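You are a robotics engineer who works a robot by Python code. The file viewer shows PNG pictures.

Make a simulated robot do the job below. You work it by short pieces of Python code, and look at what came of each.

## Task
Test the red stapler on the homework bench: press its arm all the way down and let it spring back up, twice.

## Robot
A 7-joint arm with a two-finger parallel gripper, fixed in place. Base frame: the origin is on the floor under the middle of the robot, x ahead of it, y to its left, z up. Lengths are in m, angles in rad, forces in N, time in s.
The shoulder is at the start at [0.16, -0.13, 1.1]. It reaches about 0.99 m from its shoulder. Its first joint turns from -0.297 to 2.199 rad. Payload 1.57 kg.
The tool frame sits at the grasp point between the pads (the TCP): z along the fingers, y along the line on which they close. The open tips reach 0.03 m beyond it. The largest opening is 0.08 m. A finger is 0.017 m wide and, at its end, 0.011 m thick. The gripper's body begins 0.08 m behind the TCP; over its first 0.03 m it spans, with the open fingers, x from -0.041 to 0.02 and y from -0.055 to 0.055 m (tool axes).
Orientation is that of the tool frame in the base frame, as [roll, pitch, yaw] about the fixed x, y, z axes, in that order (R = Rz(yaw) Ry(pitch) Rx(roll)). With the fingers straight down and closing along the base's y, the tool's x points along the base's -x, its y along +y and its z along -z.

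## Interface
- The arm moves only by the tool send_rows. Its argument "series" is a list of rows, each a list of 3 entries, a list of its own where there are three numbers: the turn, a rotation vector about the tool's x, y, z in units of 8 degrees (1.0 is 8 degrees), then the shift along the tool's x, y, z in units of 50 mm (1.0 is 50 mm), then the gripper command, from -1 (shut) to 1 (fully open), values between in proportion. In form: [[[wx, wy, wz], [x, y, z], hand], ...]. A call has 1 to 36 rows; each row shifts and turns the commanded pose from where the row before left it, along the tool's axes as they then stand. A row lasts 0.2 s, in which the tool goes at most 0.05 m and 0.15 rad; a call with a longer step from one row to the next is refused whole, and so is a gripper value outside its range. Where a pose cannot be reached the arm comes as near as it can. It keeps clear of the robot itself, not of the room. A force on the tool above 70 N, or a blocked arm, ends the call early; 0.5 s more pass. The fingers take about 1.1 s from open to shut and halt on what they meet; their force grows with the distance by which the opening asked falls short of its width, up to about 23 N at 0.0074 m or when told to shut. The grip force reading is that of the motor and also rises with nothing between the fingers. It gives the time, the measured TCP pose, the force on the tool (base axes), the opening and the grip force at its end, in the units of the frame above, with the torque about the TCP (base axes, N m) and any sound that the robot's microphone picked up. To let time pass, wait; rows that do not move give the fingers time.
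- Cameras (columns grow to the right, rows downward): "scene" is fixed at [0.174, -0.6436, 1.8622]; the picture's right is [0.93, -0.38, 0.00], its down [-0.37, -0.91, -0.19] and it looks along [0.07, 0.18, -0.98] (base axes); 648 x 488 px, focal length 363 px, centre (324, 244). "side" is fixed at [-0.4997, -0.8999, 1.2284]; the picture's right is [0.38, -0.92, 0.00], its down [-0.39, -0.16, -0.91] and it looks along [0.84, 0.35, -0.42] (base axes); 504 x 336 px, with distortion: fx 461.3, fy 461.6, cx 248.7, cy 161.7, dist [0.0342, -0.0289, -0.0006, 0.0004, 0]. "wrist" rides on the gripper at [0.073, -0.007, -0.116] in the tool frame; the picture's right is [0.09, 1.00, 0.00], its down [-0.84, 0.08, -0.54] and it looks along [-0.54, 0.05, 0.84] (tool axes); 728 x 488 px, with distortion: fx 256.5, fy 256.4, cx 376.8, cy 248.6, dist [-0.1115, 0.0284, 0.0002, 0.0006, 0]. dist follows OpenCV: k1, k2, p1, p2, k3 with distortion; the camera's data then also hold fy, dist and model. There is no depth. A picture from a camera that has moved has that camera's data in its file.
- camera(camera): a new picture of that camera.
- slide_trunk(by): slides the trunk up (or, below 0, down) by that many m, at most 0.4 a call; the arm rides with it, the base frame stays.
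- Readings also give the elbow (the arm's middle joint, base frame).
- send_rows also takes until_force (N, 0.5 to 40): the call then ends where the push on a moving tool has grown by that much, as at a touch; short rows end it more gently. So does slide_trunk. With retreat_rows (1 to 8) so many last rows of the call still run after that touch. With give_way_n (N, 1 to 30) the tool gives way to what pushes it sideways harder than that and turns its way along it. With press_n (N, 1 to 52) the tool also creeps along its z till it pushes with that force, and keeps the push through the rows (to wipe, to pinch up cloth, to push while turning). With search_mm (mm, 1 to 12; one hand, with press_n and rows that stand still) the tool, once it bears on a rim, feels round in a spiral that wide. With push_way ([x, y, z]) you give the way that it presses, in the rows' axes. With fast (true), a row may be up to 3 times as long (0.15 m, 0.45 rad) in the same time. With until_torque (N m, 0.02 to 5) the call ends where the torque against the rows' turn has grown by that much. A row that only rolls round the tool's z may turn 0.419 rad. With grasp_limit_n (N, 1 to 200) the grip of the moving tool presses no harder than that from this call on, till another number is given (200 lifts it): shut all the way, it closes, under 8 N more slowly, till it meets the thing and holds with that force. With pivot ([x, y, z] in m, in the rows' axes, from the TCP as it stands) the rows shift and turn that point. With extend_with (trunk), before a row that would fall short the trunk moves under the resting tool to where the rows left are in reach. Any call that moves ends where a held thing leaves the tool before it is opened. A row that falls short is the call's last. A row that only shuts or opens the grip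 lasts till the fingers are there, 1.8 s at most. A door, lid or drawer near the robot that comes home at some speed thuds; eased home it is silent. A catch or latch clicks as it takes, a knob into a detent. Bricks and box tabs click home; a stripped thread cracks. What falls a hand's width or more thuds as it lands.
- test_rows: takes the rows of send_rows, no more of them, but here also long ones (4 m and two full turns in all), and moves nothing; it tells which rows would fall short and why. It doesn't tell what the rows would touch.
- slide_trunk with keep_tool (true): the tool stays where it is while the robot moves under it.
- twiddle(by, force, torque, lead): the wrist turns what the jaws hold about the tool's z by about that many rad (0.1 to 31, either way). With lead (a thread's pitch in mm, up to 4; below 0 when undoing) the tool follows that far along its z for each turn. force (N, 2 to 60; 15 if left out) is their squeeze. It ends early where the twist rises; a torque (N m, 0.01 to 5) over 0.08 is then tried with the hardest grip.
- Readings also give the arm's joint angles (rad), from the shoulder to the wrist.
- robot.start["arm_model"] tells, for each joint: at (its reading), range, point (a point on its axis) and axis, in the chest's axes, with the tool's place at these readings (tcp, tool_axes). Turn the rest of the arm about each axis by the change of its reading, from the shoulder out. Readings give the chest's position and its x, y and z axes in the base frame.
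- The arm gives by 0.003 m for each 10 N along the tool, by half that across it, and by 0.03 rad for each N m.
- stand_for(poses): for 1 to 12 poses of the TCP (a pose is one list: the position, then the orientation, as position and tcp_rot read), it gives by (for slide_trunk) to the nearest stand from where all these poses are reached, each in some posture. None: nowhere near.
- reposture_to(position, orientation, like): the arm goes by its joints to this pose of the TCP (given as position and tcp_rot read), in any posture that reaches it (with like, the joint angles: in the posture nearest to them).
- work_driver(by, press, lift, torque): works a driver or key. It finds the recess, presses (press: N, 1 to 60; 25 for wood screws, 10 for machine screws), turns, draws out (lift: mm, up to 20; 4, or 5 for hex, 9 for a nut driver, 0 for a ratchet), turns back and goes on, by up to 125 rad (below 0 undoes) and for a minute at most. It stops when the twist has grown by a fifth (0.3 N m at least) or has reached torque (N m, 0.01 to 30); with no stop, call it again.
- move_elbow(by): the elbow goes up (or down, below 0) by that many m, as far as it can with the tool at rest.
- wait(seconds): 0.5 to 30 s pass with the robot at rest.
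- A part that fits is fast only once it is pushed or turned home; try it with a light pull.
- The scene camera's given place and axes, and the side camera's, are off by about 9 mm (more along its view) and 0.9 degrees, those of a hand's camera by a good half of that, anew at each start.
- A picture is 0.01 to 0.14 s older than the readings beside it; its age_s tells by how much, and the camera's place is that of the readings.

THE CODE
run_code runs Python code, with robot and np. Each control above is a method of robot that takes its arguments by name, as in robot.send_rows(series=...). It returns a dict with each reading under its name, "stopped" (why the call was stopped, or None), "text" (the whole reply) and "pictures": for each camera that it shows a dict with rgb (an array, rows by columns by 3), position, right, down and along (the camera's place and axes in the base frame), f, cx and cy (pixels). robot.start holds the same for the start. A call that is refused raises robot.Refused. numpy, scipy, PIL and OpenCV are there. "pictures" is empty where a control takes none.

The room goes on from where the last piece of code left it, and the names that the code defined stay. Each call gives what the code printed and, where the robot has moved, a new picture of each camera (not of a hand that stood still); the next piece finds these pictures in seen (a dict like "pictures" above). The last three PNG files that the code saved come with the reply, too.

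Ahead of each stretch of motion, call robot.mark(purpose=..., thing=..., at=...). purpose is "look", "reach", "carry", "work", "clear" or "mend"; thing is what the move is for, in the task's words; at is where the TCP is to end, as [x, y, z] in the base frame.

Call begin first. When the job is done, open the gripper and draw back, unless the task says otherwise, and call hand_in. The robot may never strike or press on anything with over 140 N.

Request:
begin()

```text
The code runs in /workdir/runs/start0.
time_s: 0.0
position: [0.512, -0.0254, 1.0131]
tcp_rot: [-3.14, -0.001, 3.142]
force: [0.2, 0.1, -0.2]
ft_torque: [-0.02, -0.01, -0.02]
finger_gap: 0.0798
gripper_force: 0.0
joint angles: [0.218, 0.206, 0.557, 2.274, -0.168, 0.698, 0.459]
elbow: [0.2738, -0.1345, 1.4912]
trunk travel left (down, up): [-0.675, 0.115]
chest position: [0.1604, 0.001, 1.0998]
chest axes: [[1.0, 0.0004, -0.0004], [-0.0004, 1.0, -0.0002], [0.0004, 0.0002, 1.0]]
at 0 s; pictures: scene, wrist, side
```

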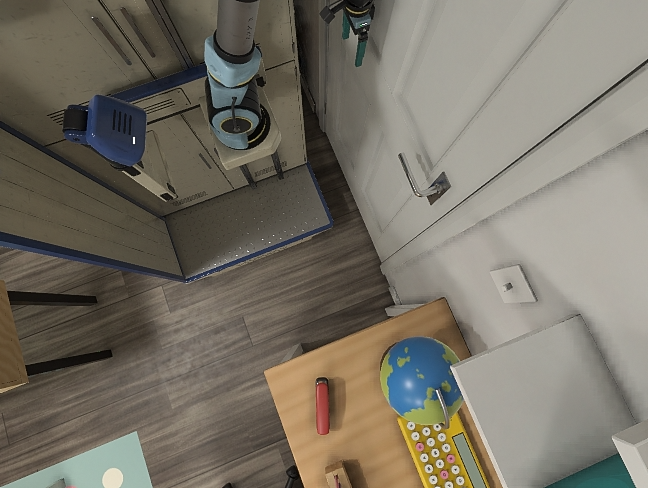

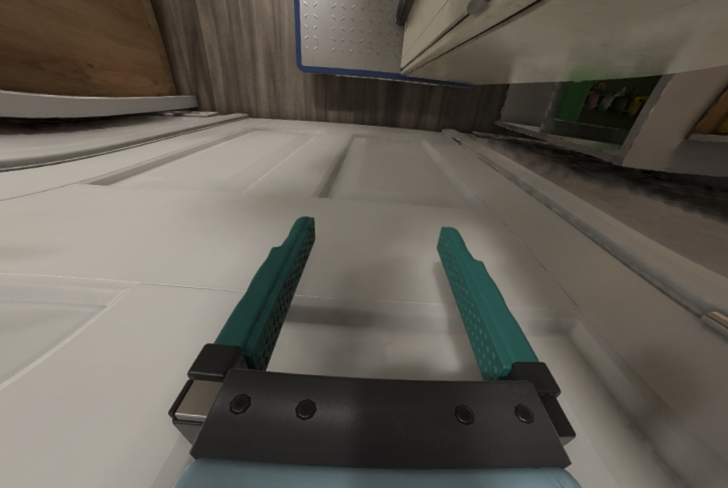

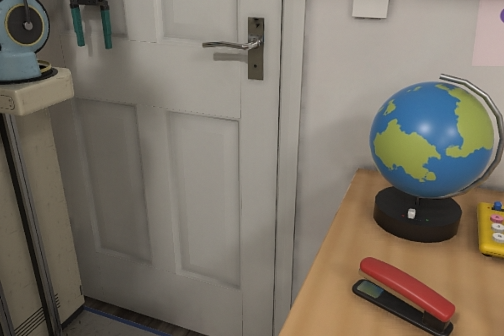

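```python
from PIL import Image
import numpy as np, json
st=robot.start
print({k:v for k,v in st.items() if k not in('pictures',)})
P=st['pictures']
for k,p in P.items():
    print(k,{a:b for a,b in p.items() if a!='rgb'})
Image.fromarray(P['scene']['rgb']).crop((270,350,380,460)).resize((990,990),Image.BICUBIC).save('a.png')
Image.fromarray(P['side']['rgb']).crop((335,240,475,336)).resize((1260,864),Image.BICUBIC).save('b.png')
Image.fromarray(P['scene']['rgb']).resize((1296,976),Image.BICUBIC).save('c.png')
```

```text
{'stopped': None, 'text': 'time_s: 0.0\nposition: [0.512, -0.0254, 1.0131]\ntcp_rot: [-3.14, -0.001, 3.142]\nforce: [0.2, 0.1, -0.2]\nft_torque: [-0.02, -0.01, -0.02]\nfinger_gap: 0.0798\ngripper_force: 0.0\njoint angles: [0.218, 0.206, 0.557, 2.274, -0.168, 0.698, 0.459]\nelbow: [0.2738, -0.1345, 1.4912]\ntrunk travel left (down, up): [-0.675, 0.115]\nchest position: [0.1604, 0.001, 1.0998]\nchest axes: [[1.0, 0.0004, -0.0004], [-0.0004, 1.0, -0.0002], [0.0004, 0.0002, 1.0]]', 'time_s': 0.0, 'position': [0.512, -0.0254, 1.0131], 'tcp_rot': [-3.14, -0.001, 3.142], 'force': [0.2, 0.1, -0.2], 'ft_torque': [-0.02, -0.01, -0.02], 'finger_gap': 0.0798, 'gripper_force': 0.0, 'joint angles': [0.218, 0.206, 0.557, 2.274, -0.168, 0.698, 0.459], 'elbow': [0.2738, -0.1345, 1.4912], 'trunk travel left (down, up)': [-0.675, 0.115], 'chest position': [0.1604, 0.001, 1.0998], 'chest axes': [[1.0, 0.0004, -0.0004], [-0.0004, 1.0, -0.0002], [0.0004, 0.0002, 1.0]], 'arm_model': {'at': [0.21764, 0.2056, 0.55676, 2.27469, -0.16825, 0.69848, 0.4585], 'range': [[-0.2618, 2.16421], [-0.31416, 2.70526], [-2.56563, 2.56563], [0.03491, 2.56563], [-2.86234, 2.86234], [-2.00713, 2.00713], [-3.00197, 3.00197]], 'point': [[-0.0004, -0.1302, -0.0996], [-0.0005, -0.1303, 0.0004], [0.0236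, -0.1356, 0.1187], [0.1158, -0.135, 0.388], [0.2111, -0.0952, 0.3253], [0.3512, -0.0259, 0.1394], [0.3512, -0.0259, 0.0694]], 'axis': [[0.0004, 0.0002, -1.0], [0.216, 0.9764, 0.0003], [0.1989, -0.0443, 0.979], [-0.3218, 0.9406, 0.108], [0.5768, 0.2852, -0.7654], [-0.4429, 0.8965, 0.0003], [0.0004, 0.0005, -1.0]], 'slides': [False, False, False, False, False, False, False], 'tcp': [0.3513, -0.0258, -0.0856], 'tool_axes': [[-1.0, -0.0005, -0.0004], [-0.0005, 1.0, 0.0005], [0.0004, 0.0005, -1.0]]}}
scene {'position': array([ 0.174 , -0.6436,  1.8622]), 'right': array([ 0.926 , -0.3775,  0.    ]), 'down': array([-0.3706, -0.9092, -0.1896]), 'along': array([ 0.0716,  0.1756, -0.9819]), 'f': 363.0, 'cx': 324.0, 'cy': 244.0, 'age_s': 0.053}
wrist {'position': array([ 0.439 , -0.0319,  1.129 ]), 'right': array([-0.0928,  0.9957,  0.0012]), 'down': array([0.838 , 0.0774, 0.5402]), 'along': array([ 0.5378,  0.0512, -0.8415]), 'f': 256.5, 'cx': 376.8, 'cy': 248.6, 'fy': 256.4, 'dist': array([-0.1115,  0.0284,  0.0002,  0.0006,  0.    ]), 'model': 'radial', 'age_s': 0.034}
side {'position': array([-0.4997, -0.8999,  1.2284]), 'right': array([ 0.3827, -0.9239,  0.    ]), 'down': array([-0.3867, -0.1602, -0.9082]), 'along': array([ 0.839 ,  0.3476, -0.4186]), 'f': 461.3, 'cx': 248.7, 'cy': 161.7, 'fy': 461.6, 'dist': array([ 0.0342, -0.0289, -0.0006,  0.0004,  0.    ]), 'model': 'radial', 'age_s': 0.08}
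at 0 s; pictures: a.png, b.png, c.png
```

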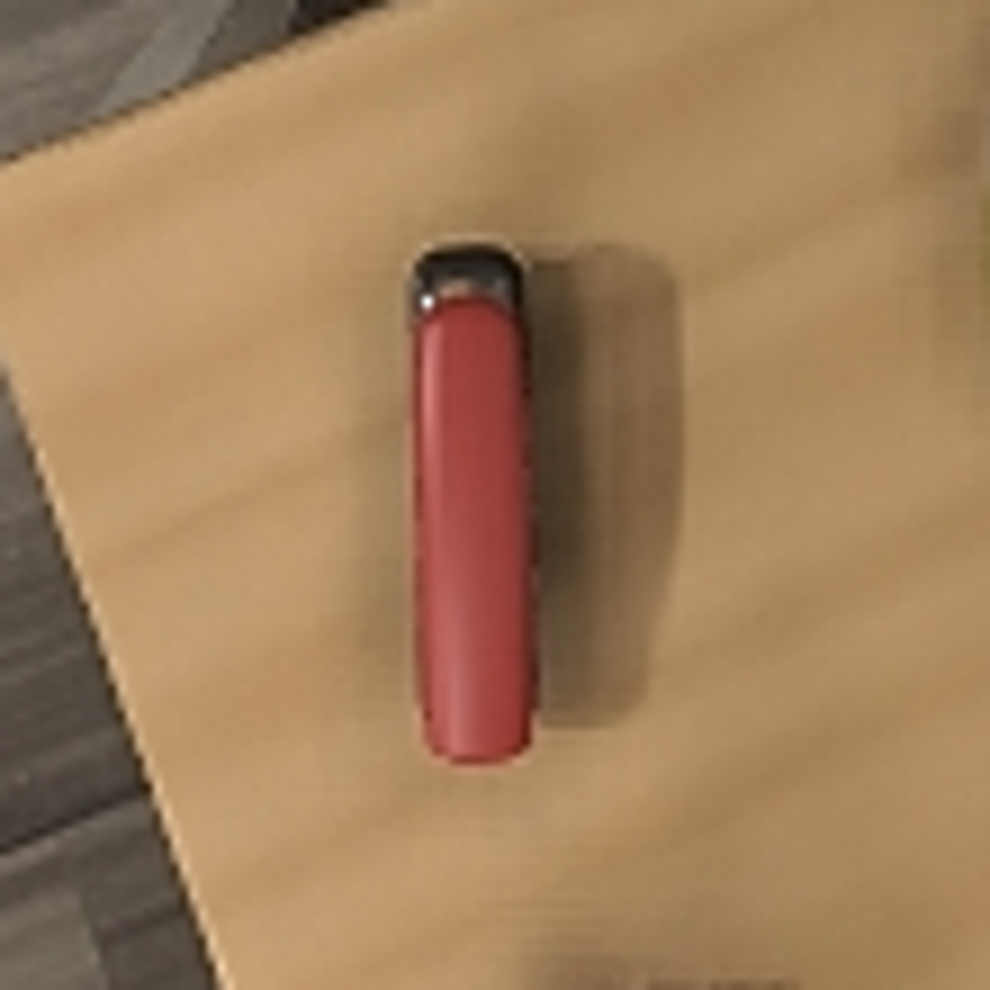

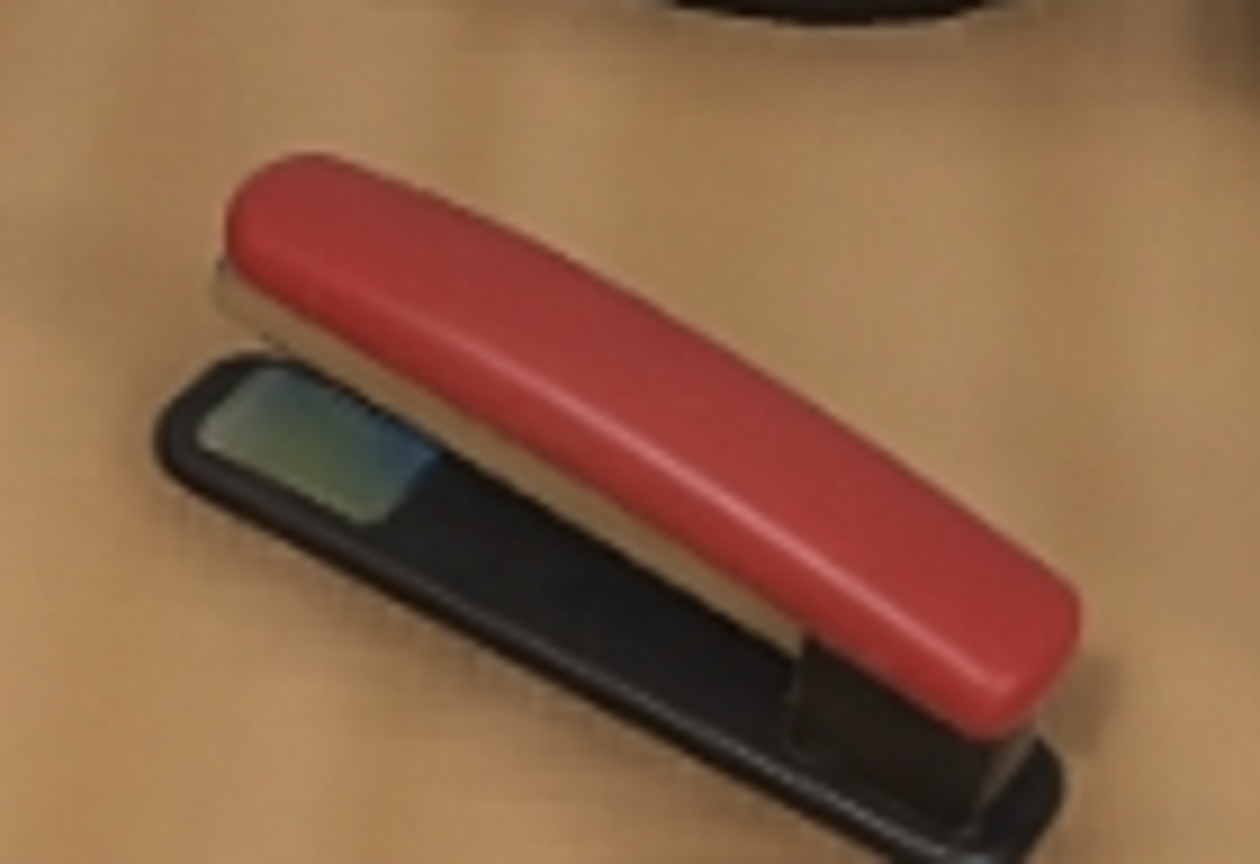

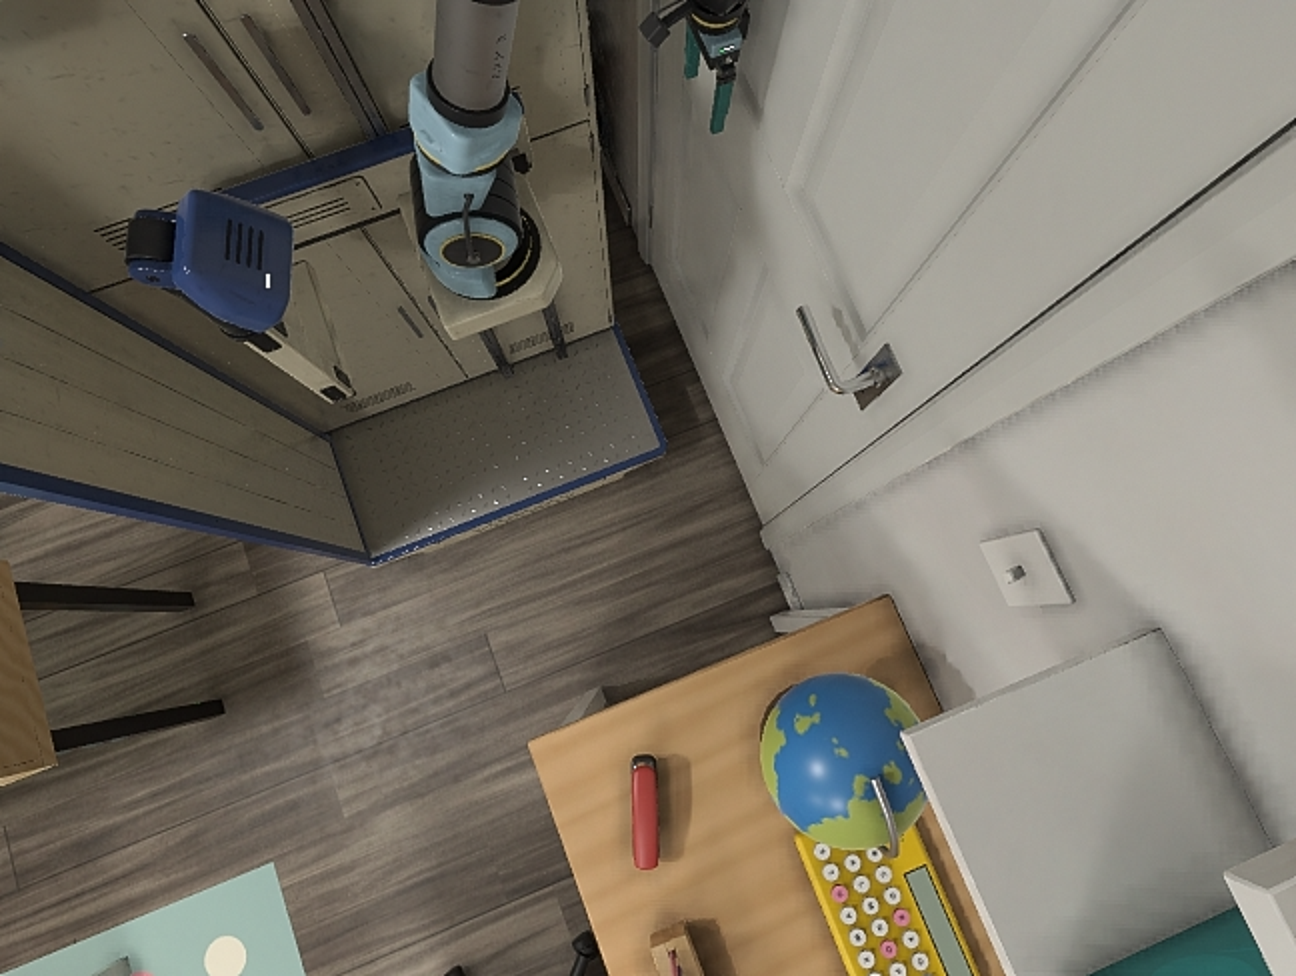

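```python
import cv2
from scipy.spatial.transform import Rotation as Rot
def ray(p,u,v):
    K=np.array([[p['f'],0,p['cx']],[0,p.get('fy',p['f']),p['cy']],[0,0,1]])
    d=np.array(p.get('dist',np.zeros(5)),float)
    x,y=cv2.undistortPoints(np.array([[[u,v]]],float),K,d)[0,0]
    r=p['right']*x+p['down']*y+p['along']
    return np.array(p['position']),r/np.linalg.norm(r)
def proj(p,X):
    K=np.array([[p['f'],0,p['cx']],[0,p.get('fy',p['f']),p['cy']],[0,0,1]])
    d=np.array(p.get('dist',np.zeros(5)),float)
    R=np.array([p['right'],p['down'],p['along']])
    Xc=(np.atleast_2d(X)-p['position'])@R.T
    return cv2.projectPoints(Xc,np.zeros(3),np.zeros(3),K,d)[0][:,0]
def tri(*rs):
    A=np.zeros((3,3));b=np.zeros(3)
    for o,d in rs:
        M=np.eye(3)-np.outer(d,d);A+=M;b+=M@o
    X=np.linalg.solve(A,b)
    return X.round(4),[round(float(np.linalg.norm(np.cross(X-o,d))),4) for o,d in rs]
def onz(r,z):
    o,d=r; return (o+d*(z-o[2])/d[2]).round(4)
S,D=P['scene'],P['side']
for n,a,b in [('nose',(321.7,383.5),(365,261.5)),('rear',(322.6,433.5),(449.5,311.5)),('basefront',(321.5,377),(355.5,284)),('tablecorner',(444.5,297.5),(358,168)),('globe',(422,380),(434,139)),('handle tip',(400.5,154),(203,44)),('finger R',(358.5,65),(109,48)),('finger L',(345.5,38),(81.5,46))]:
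    print(n,tri(ray(S,*a),ray(D,*b)))
print(proj(S,[[.512,-.0254-.045,.983],[.512,-.0254+.045,.983]]),proj(D,[[.512,-.0254-.045,.983],[.512,-.0254+.045,.983]]))
Image.fromarray(D['rgb']).resize((1512,1008),Image.BICUBIC).save('a.png')
Image.fromarray(P['wrist']['rgb']).resize((1456,976),Image.BICUBIC).save('b.png')
```

```text
nose (array([ 0.0987, -0.8302,  0.7931]), [0.013, 0.013])
rear (array([ 0.0492, -0.9533,  0.7807]), [0.0115, 0.0115])
basefront (array([ 0.1015, -0.8204,  0.745 ]), [0.0124, 0.0124])
tablecorner (array([ 0.5362, -0.7469,  0.7427]), [0.0107, 0.0107])
globe (array([ 0.3404, -0.8982,  0.9134]), [0.0137, 0.0137])
handle tip (array([ 0.4995, -0.36  ,  1.0202]), [0.0063, 0.0063])
finger R (array([ 0.5138, -0.0692,  0.9866]), [0.0054, 0.0054])
finger L (array([0.5142, 0.0229, 0.9849]), [0.0051, 0.0051])
[[359.48846562  67.77181423]
 [346.64534957  40.95914183]] [[106.99851758  48.99317678]
 [ 80.01910067  46.38457784]]
at 0 s; pictures: a.png, b.png
```

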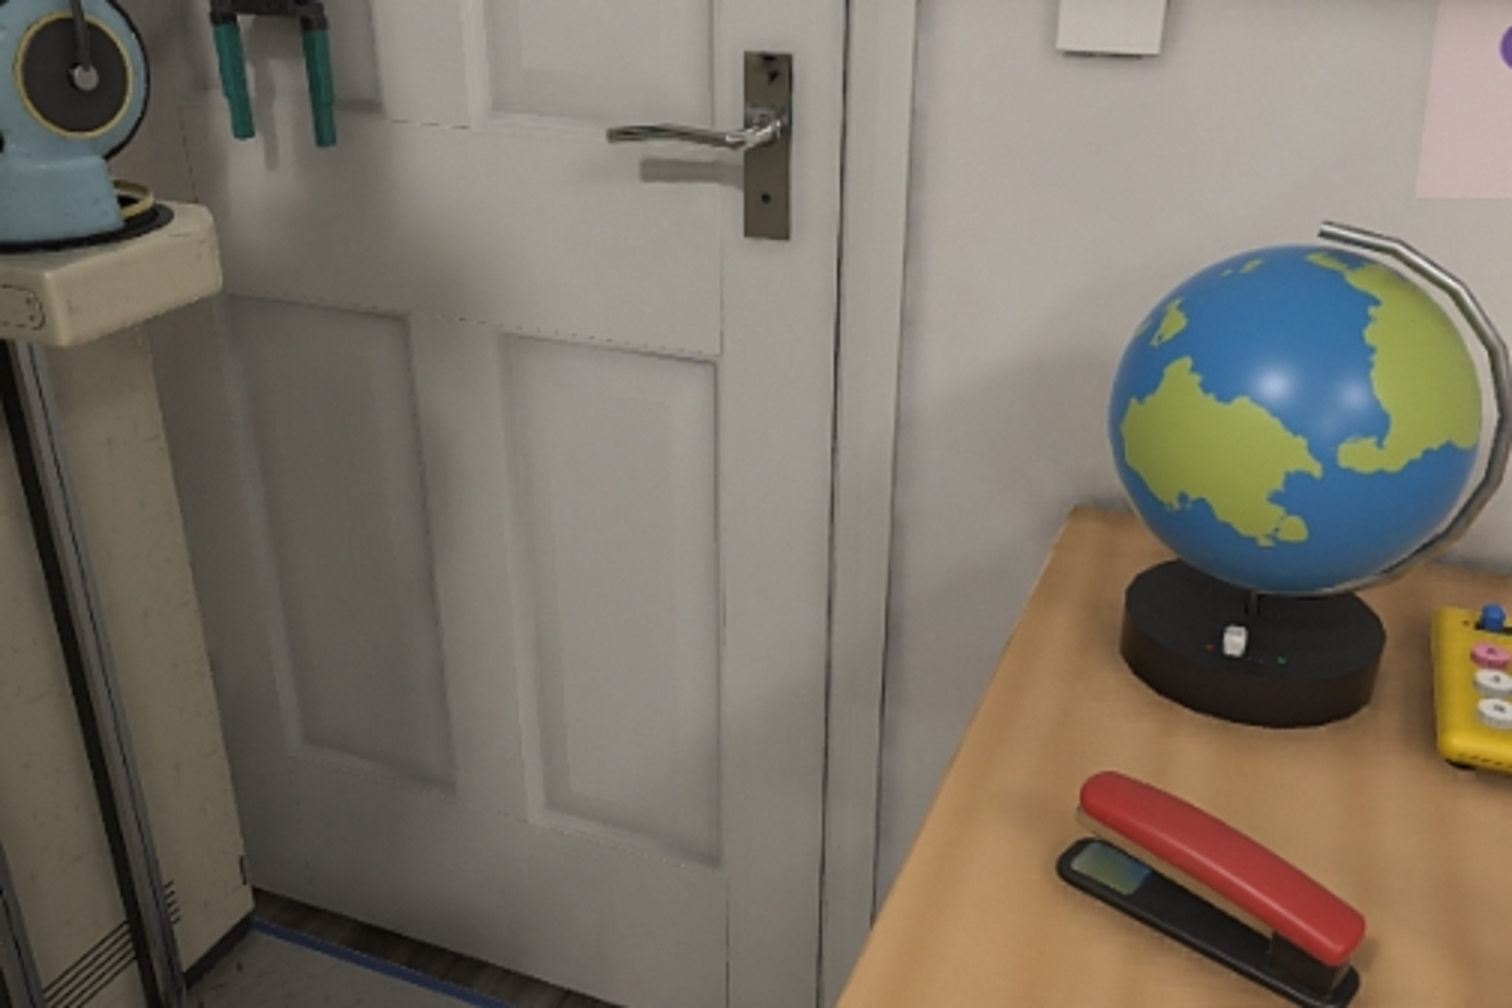

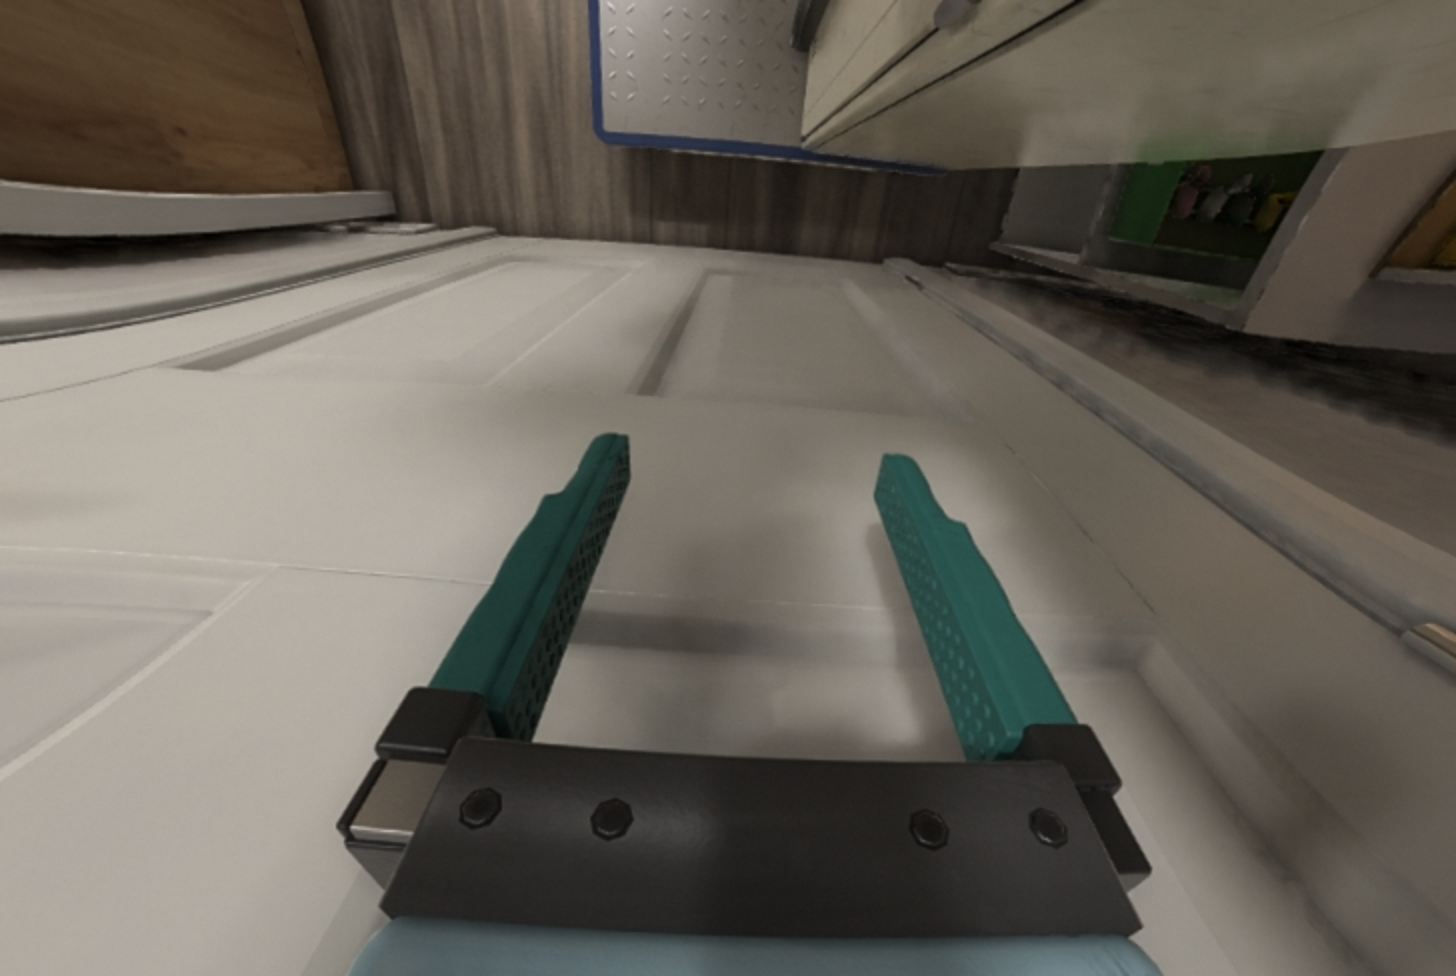

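```python
print('plate top',tri(ray(S,447.5,178),ray(D,256,17)),'plate bot',tri(ray(S,429,200),ray(D,256,79)))
def onx(r,x):
    o,d=r; return (o+d*(x-o[0])/d[0]).round(3)
w=onx(ray(S,579,315),0.565);print('shelf wall',w,'shelf front',onz(ray(S,451,366),w[2]))
print('platform',[onz(ray(S,*q),0.99) for q in [(281,135),(270,148),(224,165)]])
print('wood thing',onz(ray(S,336,465),0.78))
def Rof(r): return Rot.from_euler('xyz',r['tcp_rot'])
def Rdown(h):
    x=np.array([np.cos(h),np.sin(h),0]);z=np.array([0,0,-1.]);return Rot.from_matrix(np.c_[x,np.cross(z,x),z])
def mkrows(p0,R0,poses):
    rows=[];p=np.array(p0,float);R=R0
    for q,Q,g in poses:
        w=(R.inv()*Q).as_rotvec()/np.radians(8); s=R.inv().apply(np.array(q)-p)/0.05
        rows.append([w.tolist(),s.tolist(),float(g)]);p=np.array(q,float);R=Q
    return rows
p0=np.array(st['position']);R0=Rof(st)
goal=np.array([0.100,-0.826,0.885]);h1=np.radians(68)
C=np.array([p0,[0.425,-0.33,1.02],[0.17,-0.72,1.01],goal])
t=np.linspace(0,1,600)[:,None]
B=(1-t)**3*C[0]+3*(1-t)**2*t*C[1]+3*(1-t)*t**2*C[2]+t**3*C[3]
L=np.r_[0,np.cumsum(np.linalg.norm(np.diff(B,axis=0),axis=1))]
N=27
v=np.minimum(1,np.minimum((np.arange(N)+.7)/4,(N-np.arange(N)-.3)/6));s=np.cumsum(v)/v.sum()
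poses=[]
for i,u in enumerate(s):
    q=np.array([np.interp(u*L[-1],L,B[:,k]) for k in range(3)])
    f=1-(1-u)**1.6
    h=np.pi+(h1-np.pi)*f
    poses.append((q,Rdown(h),max(-1,1-2*(i+1)/9)))
    print(q.round(3),round(np.degrees(h)),round(np.hypot(q[0]-.16,q[1]+.13),3),round(np.hypot(q[0]-.5,q[1]+.36),3))
rows=mkrows(p0,R0,poses)
print(max(np.linalg.norm(r[0]) for r in rows),max(np.linalg.norm(r[1]) for r in rows))
print(robot.test_rows(series=rows)['text'])
print(robot.test_rows(series=mkrows(p0,R0,poses+[([0.09,-0.855,0.83],Rdown(h1),-1),([0.09,-0.855,0.77],Rdown(h1),-1)]))['text'])
```

```text
plate top (array([ 0.5507, -0.4754,  1.0815]), [0.0073, 0.0073]) plate bot (array([ 0.5481, -0.4786,  0.9344]), [0.0063, 0.0063])
shelf wall [ 0.565 -0.805  1.249] shelf front [ 0.3329 -0.7973  1.249 ]
platform [array([ 0.243 , -0.1784,  0.99  ]), array([ 0.2038, -0.2016,  0.99  ]), array([ 0.0786, -0.2009,  0.99  ])]
wood thing [ 0.0523 -1.0286  0.78  ]
[ 0.51  -0.032  1.013] 179 0.363 0.328
[ 0.505 -0.049  1.014] 175 0.354 0.311
[ 0.496 -0.076  1.014] 170 0.341 0.284
[ 0.484 -0.112  1.015] 163 0.324 0.249
[ 0.469 -0.151  1.015] 156 0.31 0.212
[ 0.454 -0.189  1.015] 148 0.3 0.177
[ 0.437 -0.227  1.014] 141 0.294 0.147
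[ 0.421 -0.265  1.014] 135 0.293 0.124
[ 0.403 -0.302  1.012] 128 0.298 0.113
[ 0.385 -0.339  1.011] 122 0.307 0.117
[ 0.366 -0.376  1.009] 116 0.321 0.135
[ 0.347 -0.413  1.007] 110 0.339 0.162
[ 0.328 -0.449  1.004] 105 0.361 0.194
[ 0.308 -0.485  1.   ] 100 0.385 0.229
[ 0.288 -0.521  0.996] 95 0.411 0.266
[ 0.267 -0.557  0.991] 90 0.44 0.305
[ 0.247 -0.592  0.985] 86 0.47 0.343
[ 0.226 -0.627  0.978] 82 0.501 0.383
[ 0.205 -0.662  0.97 ] 79 0.533 0.422
[ 0.184 -0.696  0.96 ] 76 0.566 0.461
[ 0.163 -0.729  0.948] 73 0.599 0.5
[ 0.143 -0.76   0.934] 71 0.63 0.536
[ 0.127 -0.785  0.92 ] 69 0.656 0.565
[ 0.115 -0.803  0.907] 69 0.675 0.587
[ 0.107 -0.816  0.896] 68 0.688 0.602
[ 0.102 -0.823  0.888] 68 0.696 0.611
[ 0.1   -0.826  0.885] 68 0.699 0.614
0.925805449436399 0.8270209430675823
every row is in reach
every row is in reach
at 0 s; pictures: scene, wrist, side
```

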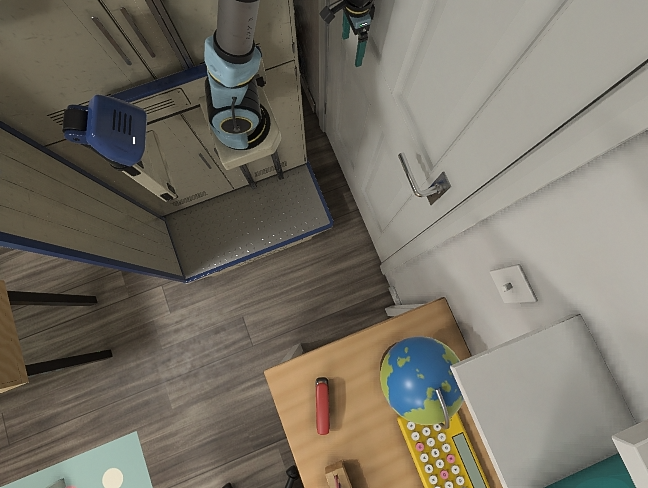

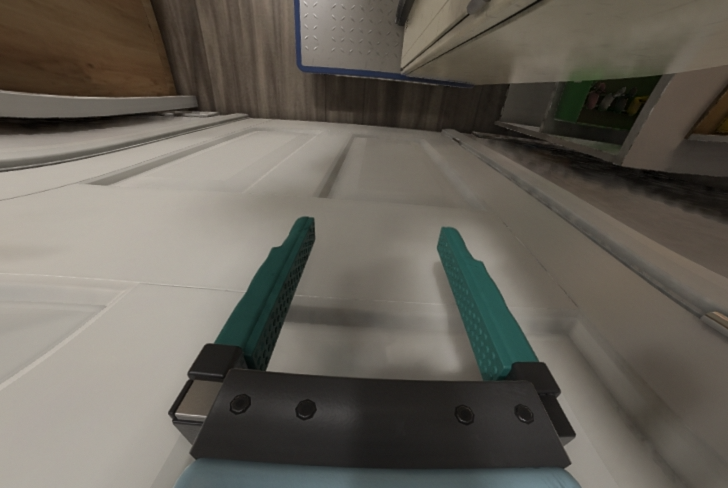

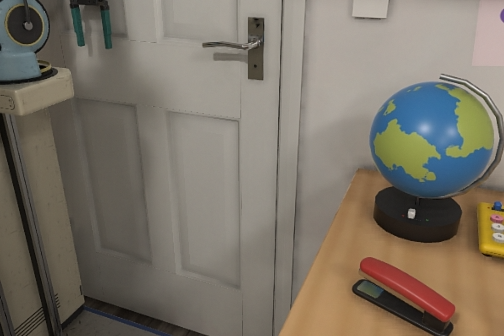

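```python
robot.mark(purpose='reach',thing='red stapler',at=goal.tolist())
r=robot.send_rows(series=rows);print(r['text'])
```

```text
time_s: 6.5
position: [0.1005, -0.827, 0.8841]
tcp_rot: [-3.138, -0.004, 1.188]
force: [0.4, 0.4, -0.8]
ft_torque: [0.0, 0.02, 0.0]
finger_gap: 0.0
gripper_force: 16.8
joint angles: [1.532, 1.089, -0.267, 1.028, 0.269, 1.061, 0.161]
elbow: [0.1648, -0.5065, 1.2544]
joints allow a turn about the tool's z of: [3.142, -3.665]
trunk travel left (down, up): [-0.675, 0.115]
chest position: [0.159, -0.0016, 1.0999]
chest axes: [[1.0, 0.0, -0.0002], [0.0, 1.0, 0.0007], [0.0002, -0.0007, 1.0]]
at 6 s; pictures: scene, wrist, side
```

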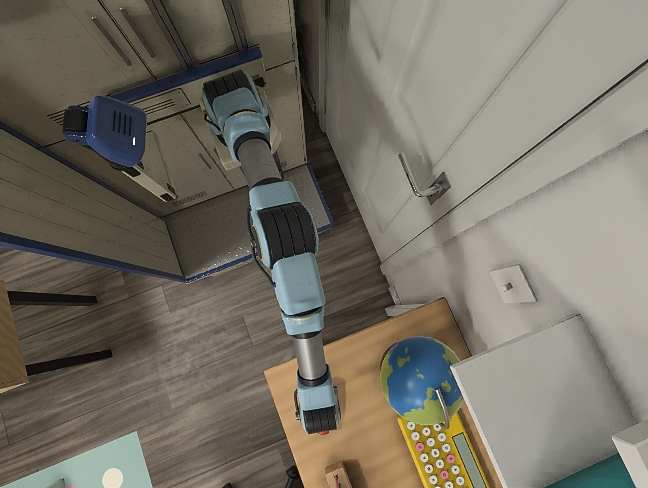

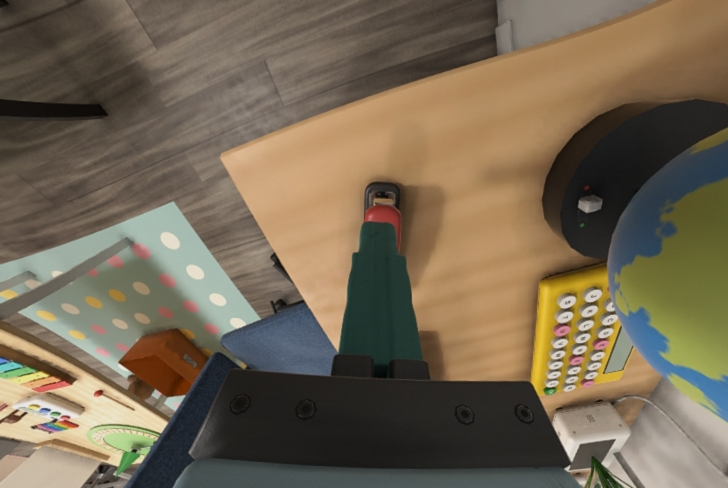

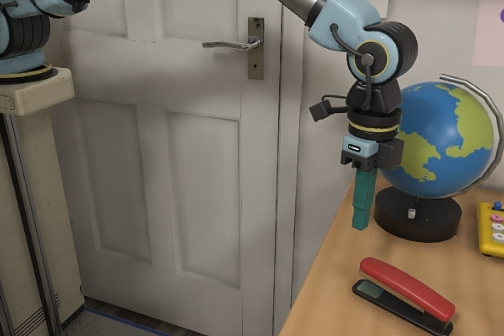

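```python
W1,D1,S1=seen['wrist'],seen['side'],seen['scene']
r1=r
print({a:b for a,b in W1.items() if a!='rgb'})
Image.fromarray(W1['rgb']).crop((335,170,435,270)).resize((1000,1000),Image.BICUBIC).save('a.png')
Image.fromarray(D1['rgb']).crop((335,196,475,336)).resize((1120,1120),Image.BICUBIC).save('b.png')
R=Rof(r);p=np.array(r['position'])
tips=np.array([p+R.apply([a,b,.03]) for a,b in[(0,0),(.0085,-.011),(.0085,.011),(-.0085,-.011),(-.0085,.011)]])
print(tips,proj(W1,tips),proj(D1,tips))
print(proj(W1,[[0.0987,-0.8302,0.7931],[0.1015,-0.8204,0.745]]))
```

```text
{'position': array([ 0.1227, -0.7572,  0.9995]), 'right': array([ 0.958 , -0.2867, -0.0023]), 'down': array([-0.2406, -0.8081,  0.5375]), 'along': array([-0.156 , -0.5145, -0.8432]), 'f': 256.5, 'cx': 376.8, 'cy': 248.6, 'fy': 256.4, 'dist': array([-0.1115,  0.0284,  0.0002,  0.0006,  0.    ]), 'model': 'radial', 'age_s': 0.046}
[[ 0.10044484 -0.82684843  0.85410043]
 [ 0.09341585 -0.81485519  0.85417395]
 [ 0.11382356 -0.82307219  0.85409491]
 [ 0.08706613 -0.83062467  0.85410595]
 [ 0.10747384 -0.83884167  0.85402691]] [[375.19108699 222.47892516]
 [358.5581128  208.70757549]
 [394.16543923 211.69656117]
 [357.11291137 232.79446134]
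 [390.84988775 235.47848318]] [[358.10456957 226.58003617]
 [349.04526522 227.2255613 ]
 [357.20835731 221.58253216]
 [359.03514321 231.76522985]
 [367.12464715 225.93841629]]
[[374.92510634 193.90758777]
 [375.1908983  166.99875017]]
at 6 s; pictures: a.png, b.png
```

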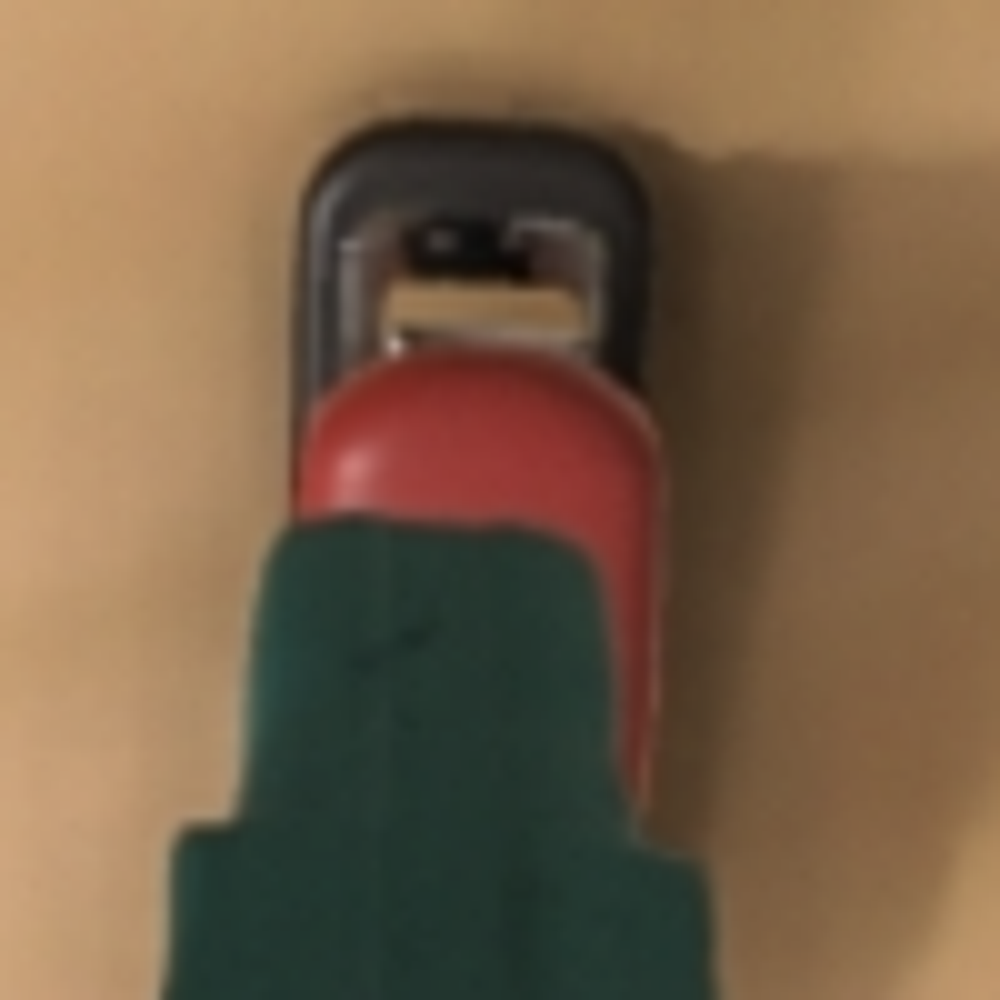

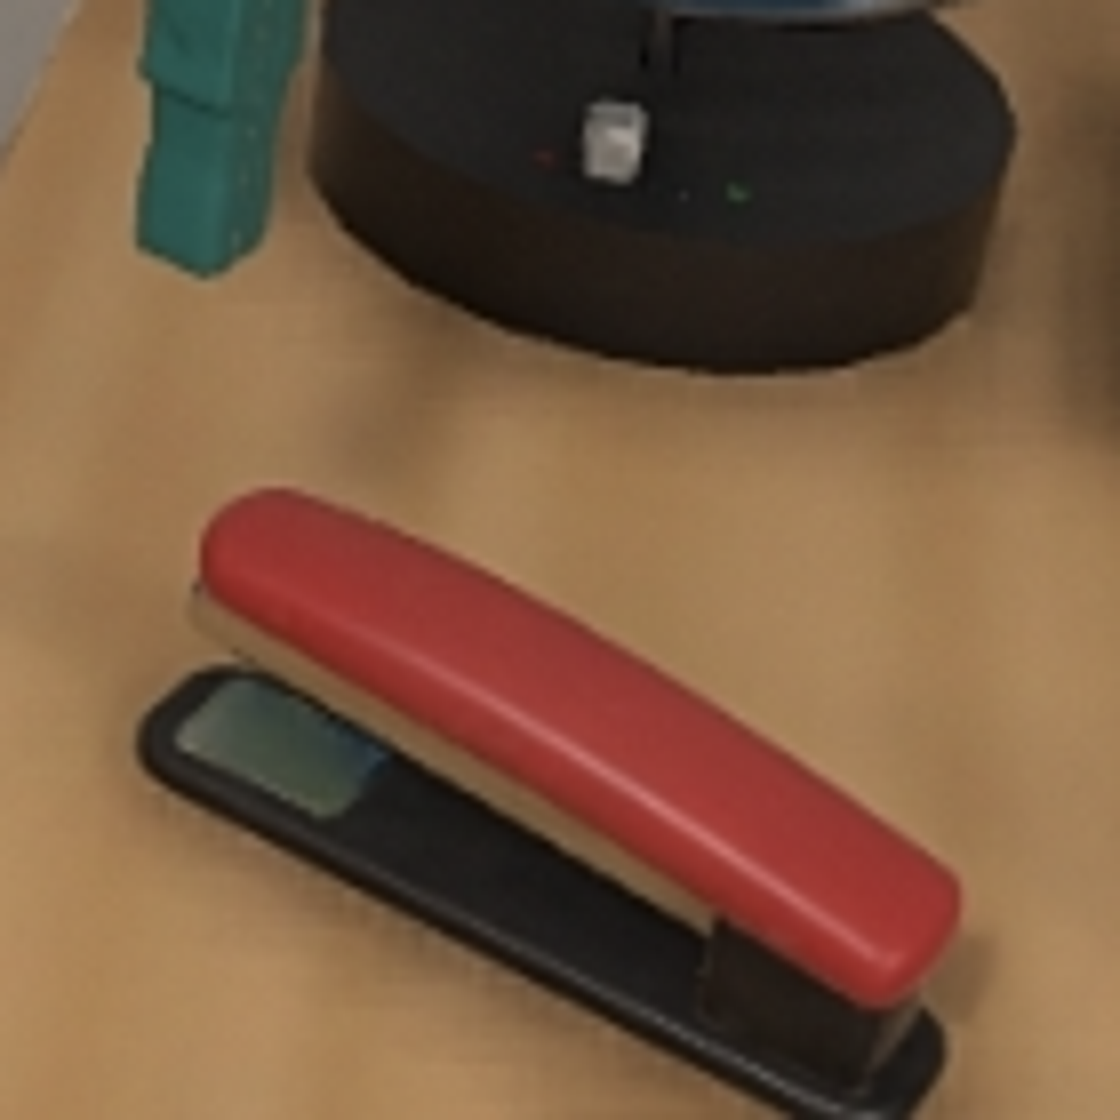

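```python
from PIL import ImageDraw
def sheet(items,name,h=12,k=12,cols=5):
    n=len(items);w=2*h*k
    im=Image.new('RGB',(cols*w,((n+cols-1)//cols)*w))
    for i,(p,u,v) in enumerate(items):
        U,V=int(round(u)),int(round(v))
        c=Image.fromarray(p['rgb']).crop((U-h,V-h,U+h,V+h)).resize((w,w),Image.BICUBIC)
        d=ImageDraw.Draw(c);x=(u-(U-h)+.5)*k;y=(v-(V-h)+.5)*k
        d.line([x-8,y,x+8,y],fill='cyan');d.line([x,y-8,x,y+8],fill='cyan');d.text((3,3),f'{i}: {u},{v}',fill='white');d.rectangle([0,0,w-1,w-1],outline='white')
        im.paste(c,((i%cols)*w,(i//cols)*w))
    im.save(name)
W0=P['wrist']
sheet([(S,264,372),(W1,220.5,154.5),(D,402.4,215.1),(W1,586.5,187.5),(D,426.8,219.5),(W1,582.5,225),(S,136.5,431),(W1,174,202),(S,112.5,478),(W1,170,241),(S,419.5,446.5),(W1,562,330),(D,497,218),(S,444.5,297),(D,358,168),(S,358.3,65.5),(S,345.3,38.5),(D,108,48),(D,80.7,45.5),(W1,377.5,221.7)],'a.png')
```

```text
at 6 s; pictures: a.png
```

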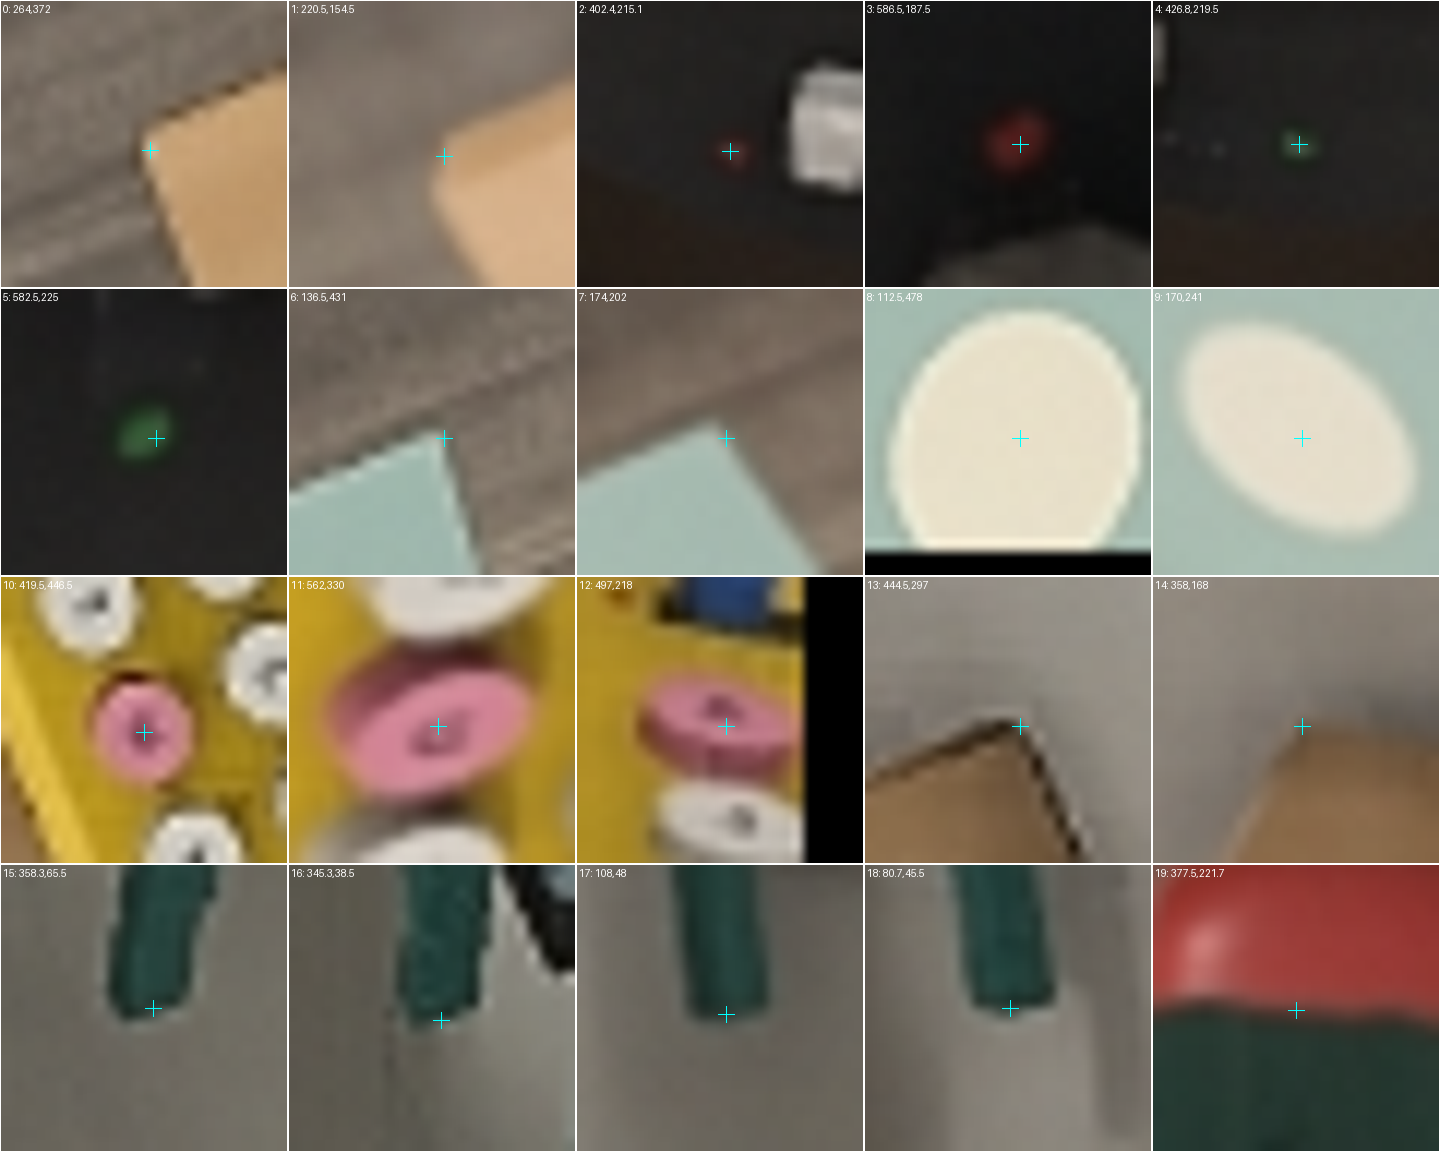

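```python
from scipy.optimize import least_squares
def adj(p,x):
    R=np.array([p['right'],p['down'],p['along']]).T
    q=dict(p);q['position']=p['position']+R@x[:3]
    R2=R@Rot.from_rotvec(x[3:6]).as_matrix();q['right'],q['down'],q['along']=R2.T
    return q
views={'S':(S,0),'D':(D,1),'W0':(W0,2),'W1':(W1,2)}
pts={
'tc1':[('S',263.6,371.3),('W1',219.6,157.3)],
'led r':[('D',402.4,215.2),('W1',586.3,187.3)],
'led g':[('D',426.8,219.5),('W1',581.6,224.6)],
'mat':[('S',136,430.2),('W1',173.1,200.3)],
'dot':[('S',112,478.6),('W1',169.6,240.2)],
'key':[('S',419.4,446.4),('W1',562,330.4),('D',496.5,216.8)],
'tc2':[('S',443.8,296.8),('D',357.8,168.2)],
'nose':[('S',321.7,382.4),('D',362.5,261),('W1',382.8,204.5)],
'basefront':[('S',321.5,377),('D',355.3,283.3),('W1',382.8,182.5)],
'rear':[('S',322.6,434),('D',450,311.5)],
'handle':[('S',400,153),('D',202.5,44.3)],
}
sig={'nose':1.5,'basefront':1.5,'rear':2,'handle':1.2}
Rs=Rof(st);ps=np.array(st['position']);R1=Rof(r1);p1=np.array(r1['position'])
known=[('S',ps+Rs.apply([0,-.045,.03]),357.7,64.3),('S',ps+Rs.apply([0,.045,.03]),345,37),('D',ps+Rs.apply([0,-.045,.03]),108.1,47.8),('D',ps+Rs.apply([0,.045,.03]),81,45),('D',p1+R1.apply([0,0,.03]),359.5,226),('W1',p1+R1.apply([.006,0,.03]),377.7,221.5),
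('W0',ps+Rs.apply([.006,-.0445,.03]),306,216.5),('W0',ps+Rs.apply([.006,.0445,.03]),449,227)]
names=list(pts)
X0=np.concatenate([tri(*[ray(views[c][0],u,v) for c,u,v in pts[n]])[0] for n in names])
def res(x):
    cams={k:adj(p,x[6*i:6*i+6]) for k,(p,i) in views.items()}
    X=x[18:].reshape(-1,3);o=[]
    for n,Y in zip(names,X):
        for c,u,v in pts[n]: o+=list((proj(cams[c],Y)[0]-[u,v])/sig.get(n,.6))
    for c,Y,u,v in known: o+=list((proj(cams[c],Y)[0]-[u,v])/(np.array([.7,2]) if c[0]=='W' else .7))
    o+=[(X[names.index('mat')][2]-.005)/.005,(X[names.index('dot')][2]-.005)/.005,(X[0][2]-X[names.index('tc2')][2])/.002]
    for i,k in enumerate([1,1,.55]): o+=list(x[6*i:6*i+3]/(np.array([.006,.006,.01])*k))+list(x[6*i+3:6*i+6]/(.011*k))
    return np.array(o)
sol=least_squares(res,np.r_[np.zeros(18),X0],x_scale=.01)
print(sol.cost,sol.x[:18].reshape(3,6).round(4));print(sol.fun.round(1))
cov=np.linalg.inv(sol.jac.T@sol.jac);sd=np.sqrt(np.diag(cov))[18:].reshape(-1,3)
XX=dict(zip(names,sol.x[18:].reshape(-1,3)))
for n,e in zip(names,sd): print(n,XX[n].round(4),e.round(4))
cams={k:adj(p,sol.x[6*i:6*i+6]) for k,(p,i) in views.items()}
a=XX['nose']-XX['rear'];print(np.degrees(np.arctan2(a[1],a[0])),np.linalg.norm(a))
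```

```text
301.43093701156124 [[-0.0078  0.0162  0.0064  0.0033  0.0128 -0.003 ]
 [-0.0244 -0.034  -0.0506 -0.0395  0.019   0.02  ]
 [-0.0004 -0.0034 -0.0059  0.0165 -0.0045  0.0206]]
[-0.2  4.1  0.2 -1.6  1.3 -1.2 -0.6 -0.7  0.8 -0.9 -0.4 -0.5  1.2  1.3
 -1.2 -0.9  1.3  1.5 -1.3 -1.3 -8.4 -8.5  4.5  2.   5.3  4.7  3.8  5.9
 -5.9 -0.1  1.8  2.1 -1.3  0.  -0.2 -0.1  1.8  2.  -0.5 -0.1 -0.5 -0.5
  1.7  2.9 -1.8  0.3  0.3  0.3 -0.4 -0.   1.  -2.6  0.8 -1.9  0.6  0.9
  0.8  1.4 -3.1 -5.4 -0.6  1.5  4.2  1.5 -5.1  0.5 -0.5 -0.3  0.5 -1.3
  2.7  0.6  0.3  1.2 -0.3 -4.1 -5.7 -5.1 -3.6  1.7  1.8 -0.1 -1.  -1.1
  2.7 -0.7  3.4]
tc1 [-0.055  -0.7495  0.7223] [0.0022 0.0011 0.0032]
led r [ 0.3161 -0.8944  0.7504] [0.0026 0.0016 0.0028]
led g [ 0.3146 -0.9406  0.7512] [0.0025 0.0018 0.0027]
mat [-0.8302 -0.8252  0.0023] [0.0074 0.0043 0.0047]
dot [-0.9891 -0.9815  0.0033] [0.0083 0.0048 0.0047]
key [ 0.2732 -1.0562  0.8034] [0.0018 0.0021 0.002 ]
tc2 [ 0.5424 -0.7602  0.7212] [0.0028 0.0017 0.0029]
nose [ 0.1027 -0.839   0.7772] [0.0014 0.0016 0.003 ]
basefront [ 0.1052 -0.8334  0.7255] [0.0016 0.0017 0.0035]
rear [ 0.0518 -0.9757  0.7588] [0.0053 0.0029 0.0059]
handle [ 0.4935 -0.3665  1.0207] [0.0038 0.003  0.0036]
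69.55858262329262 0.14703460935969256
at 6 s; pictures: none, as the robot has not moved
```

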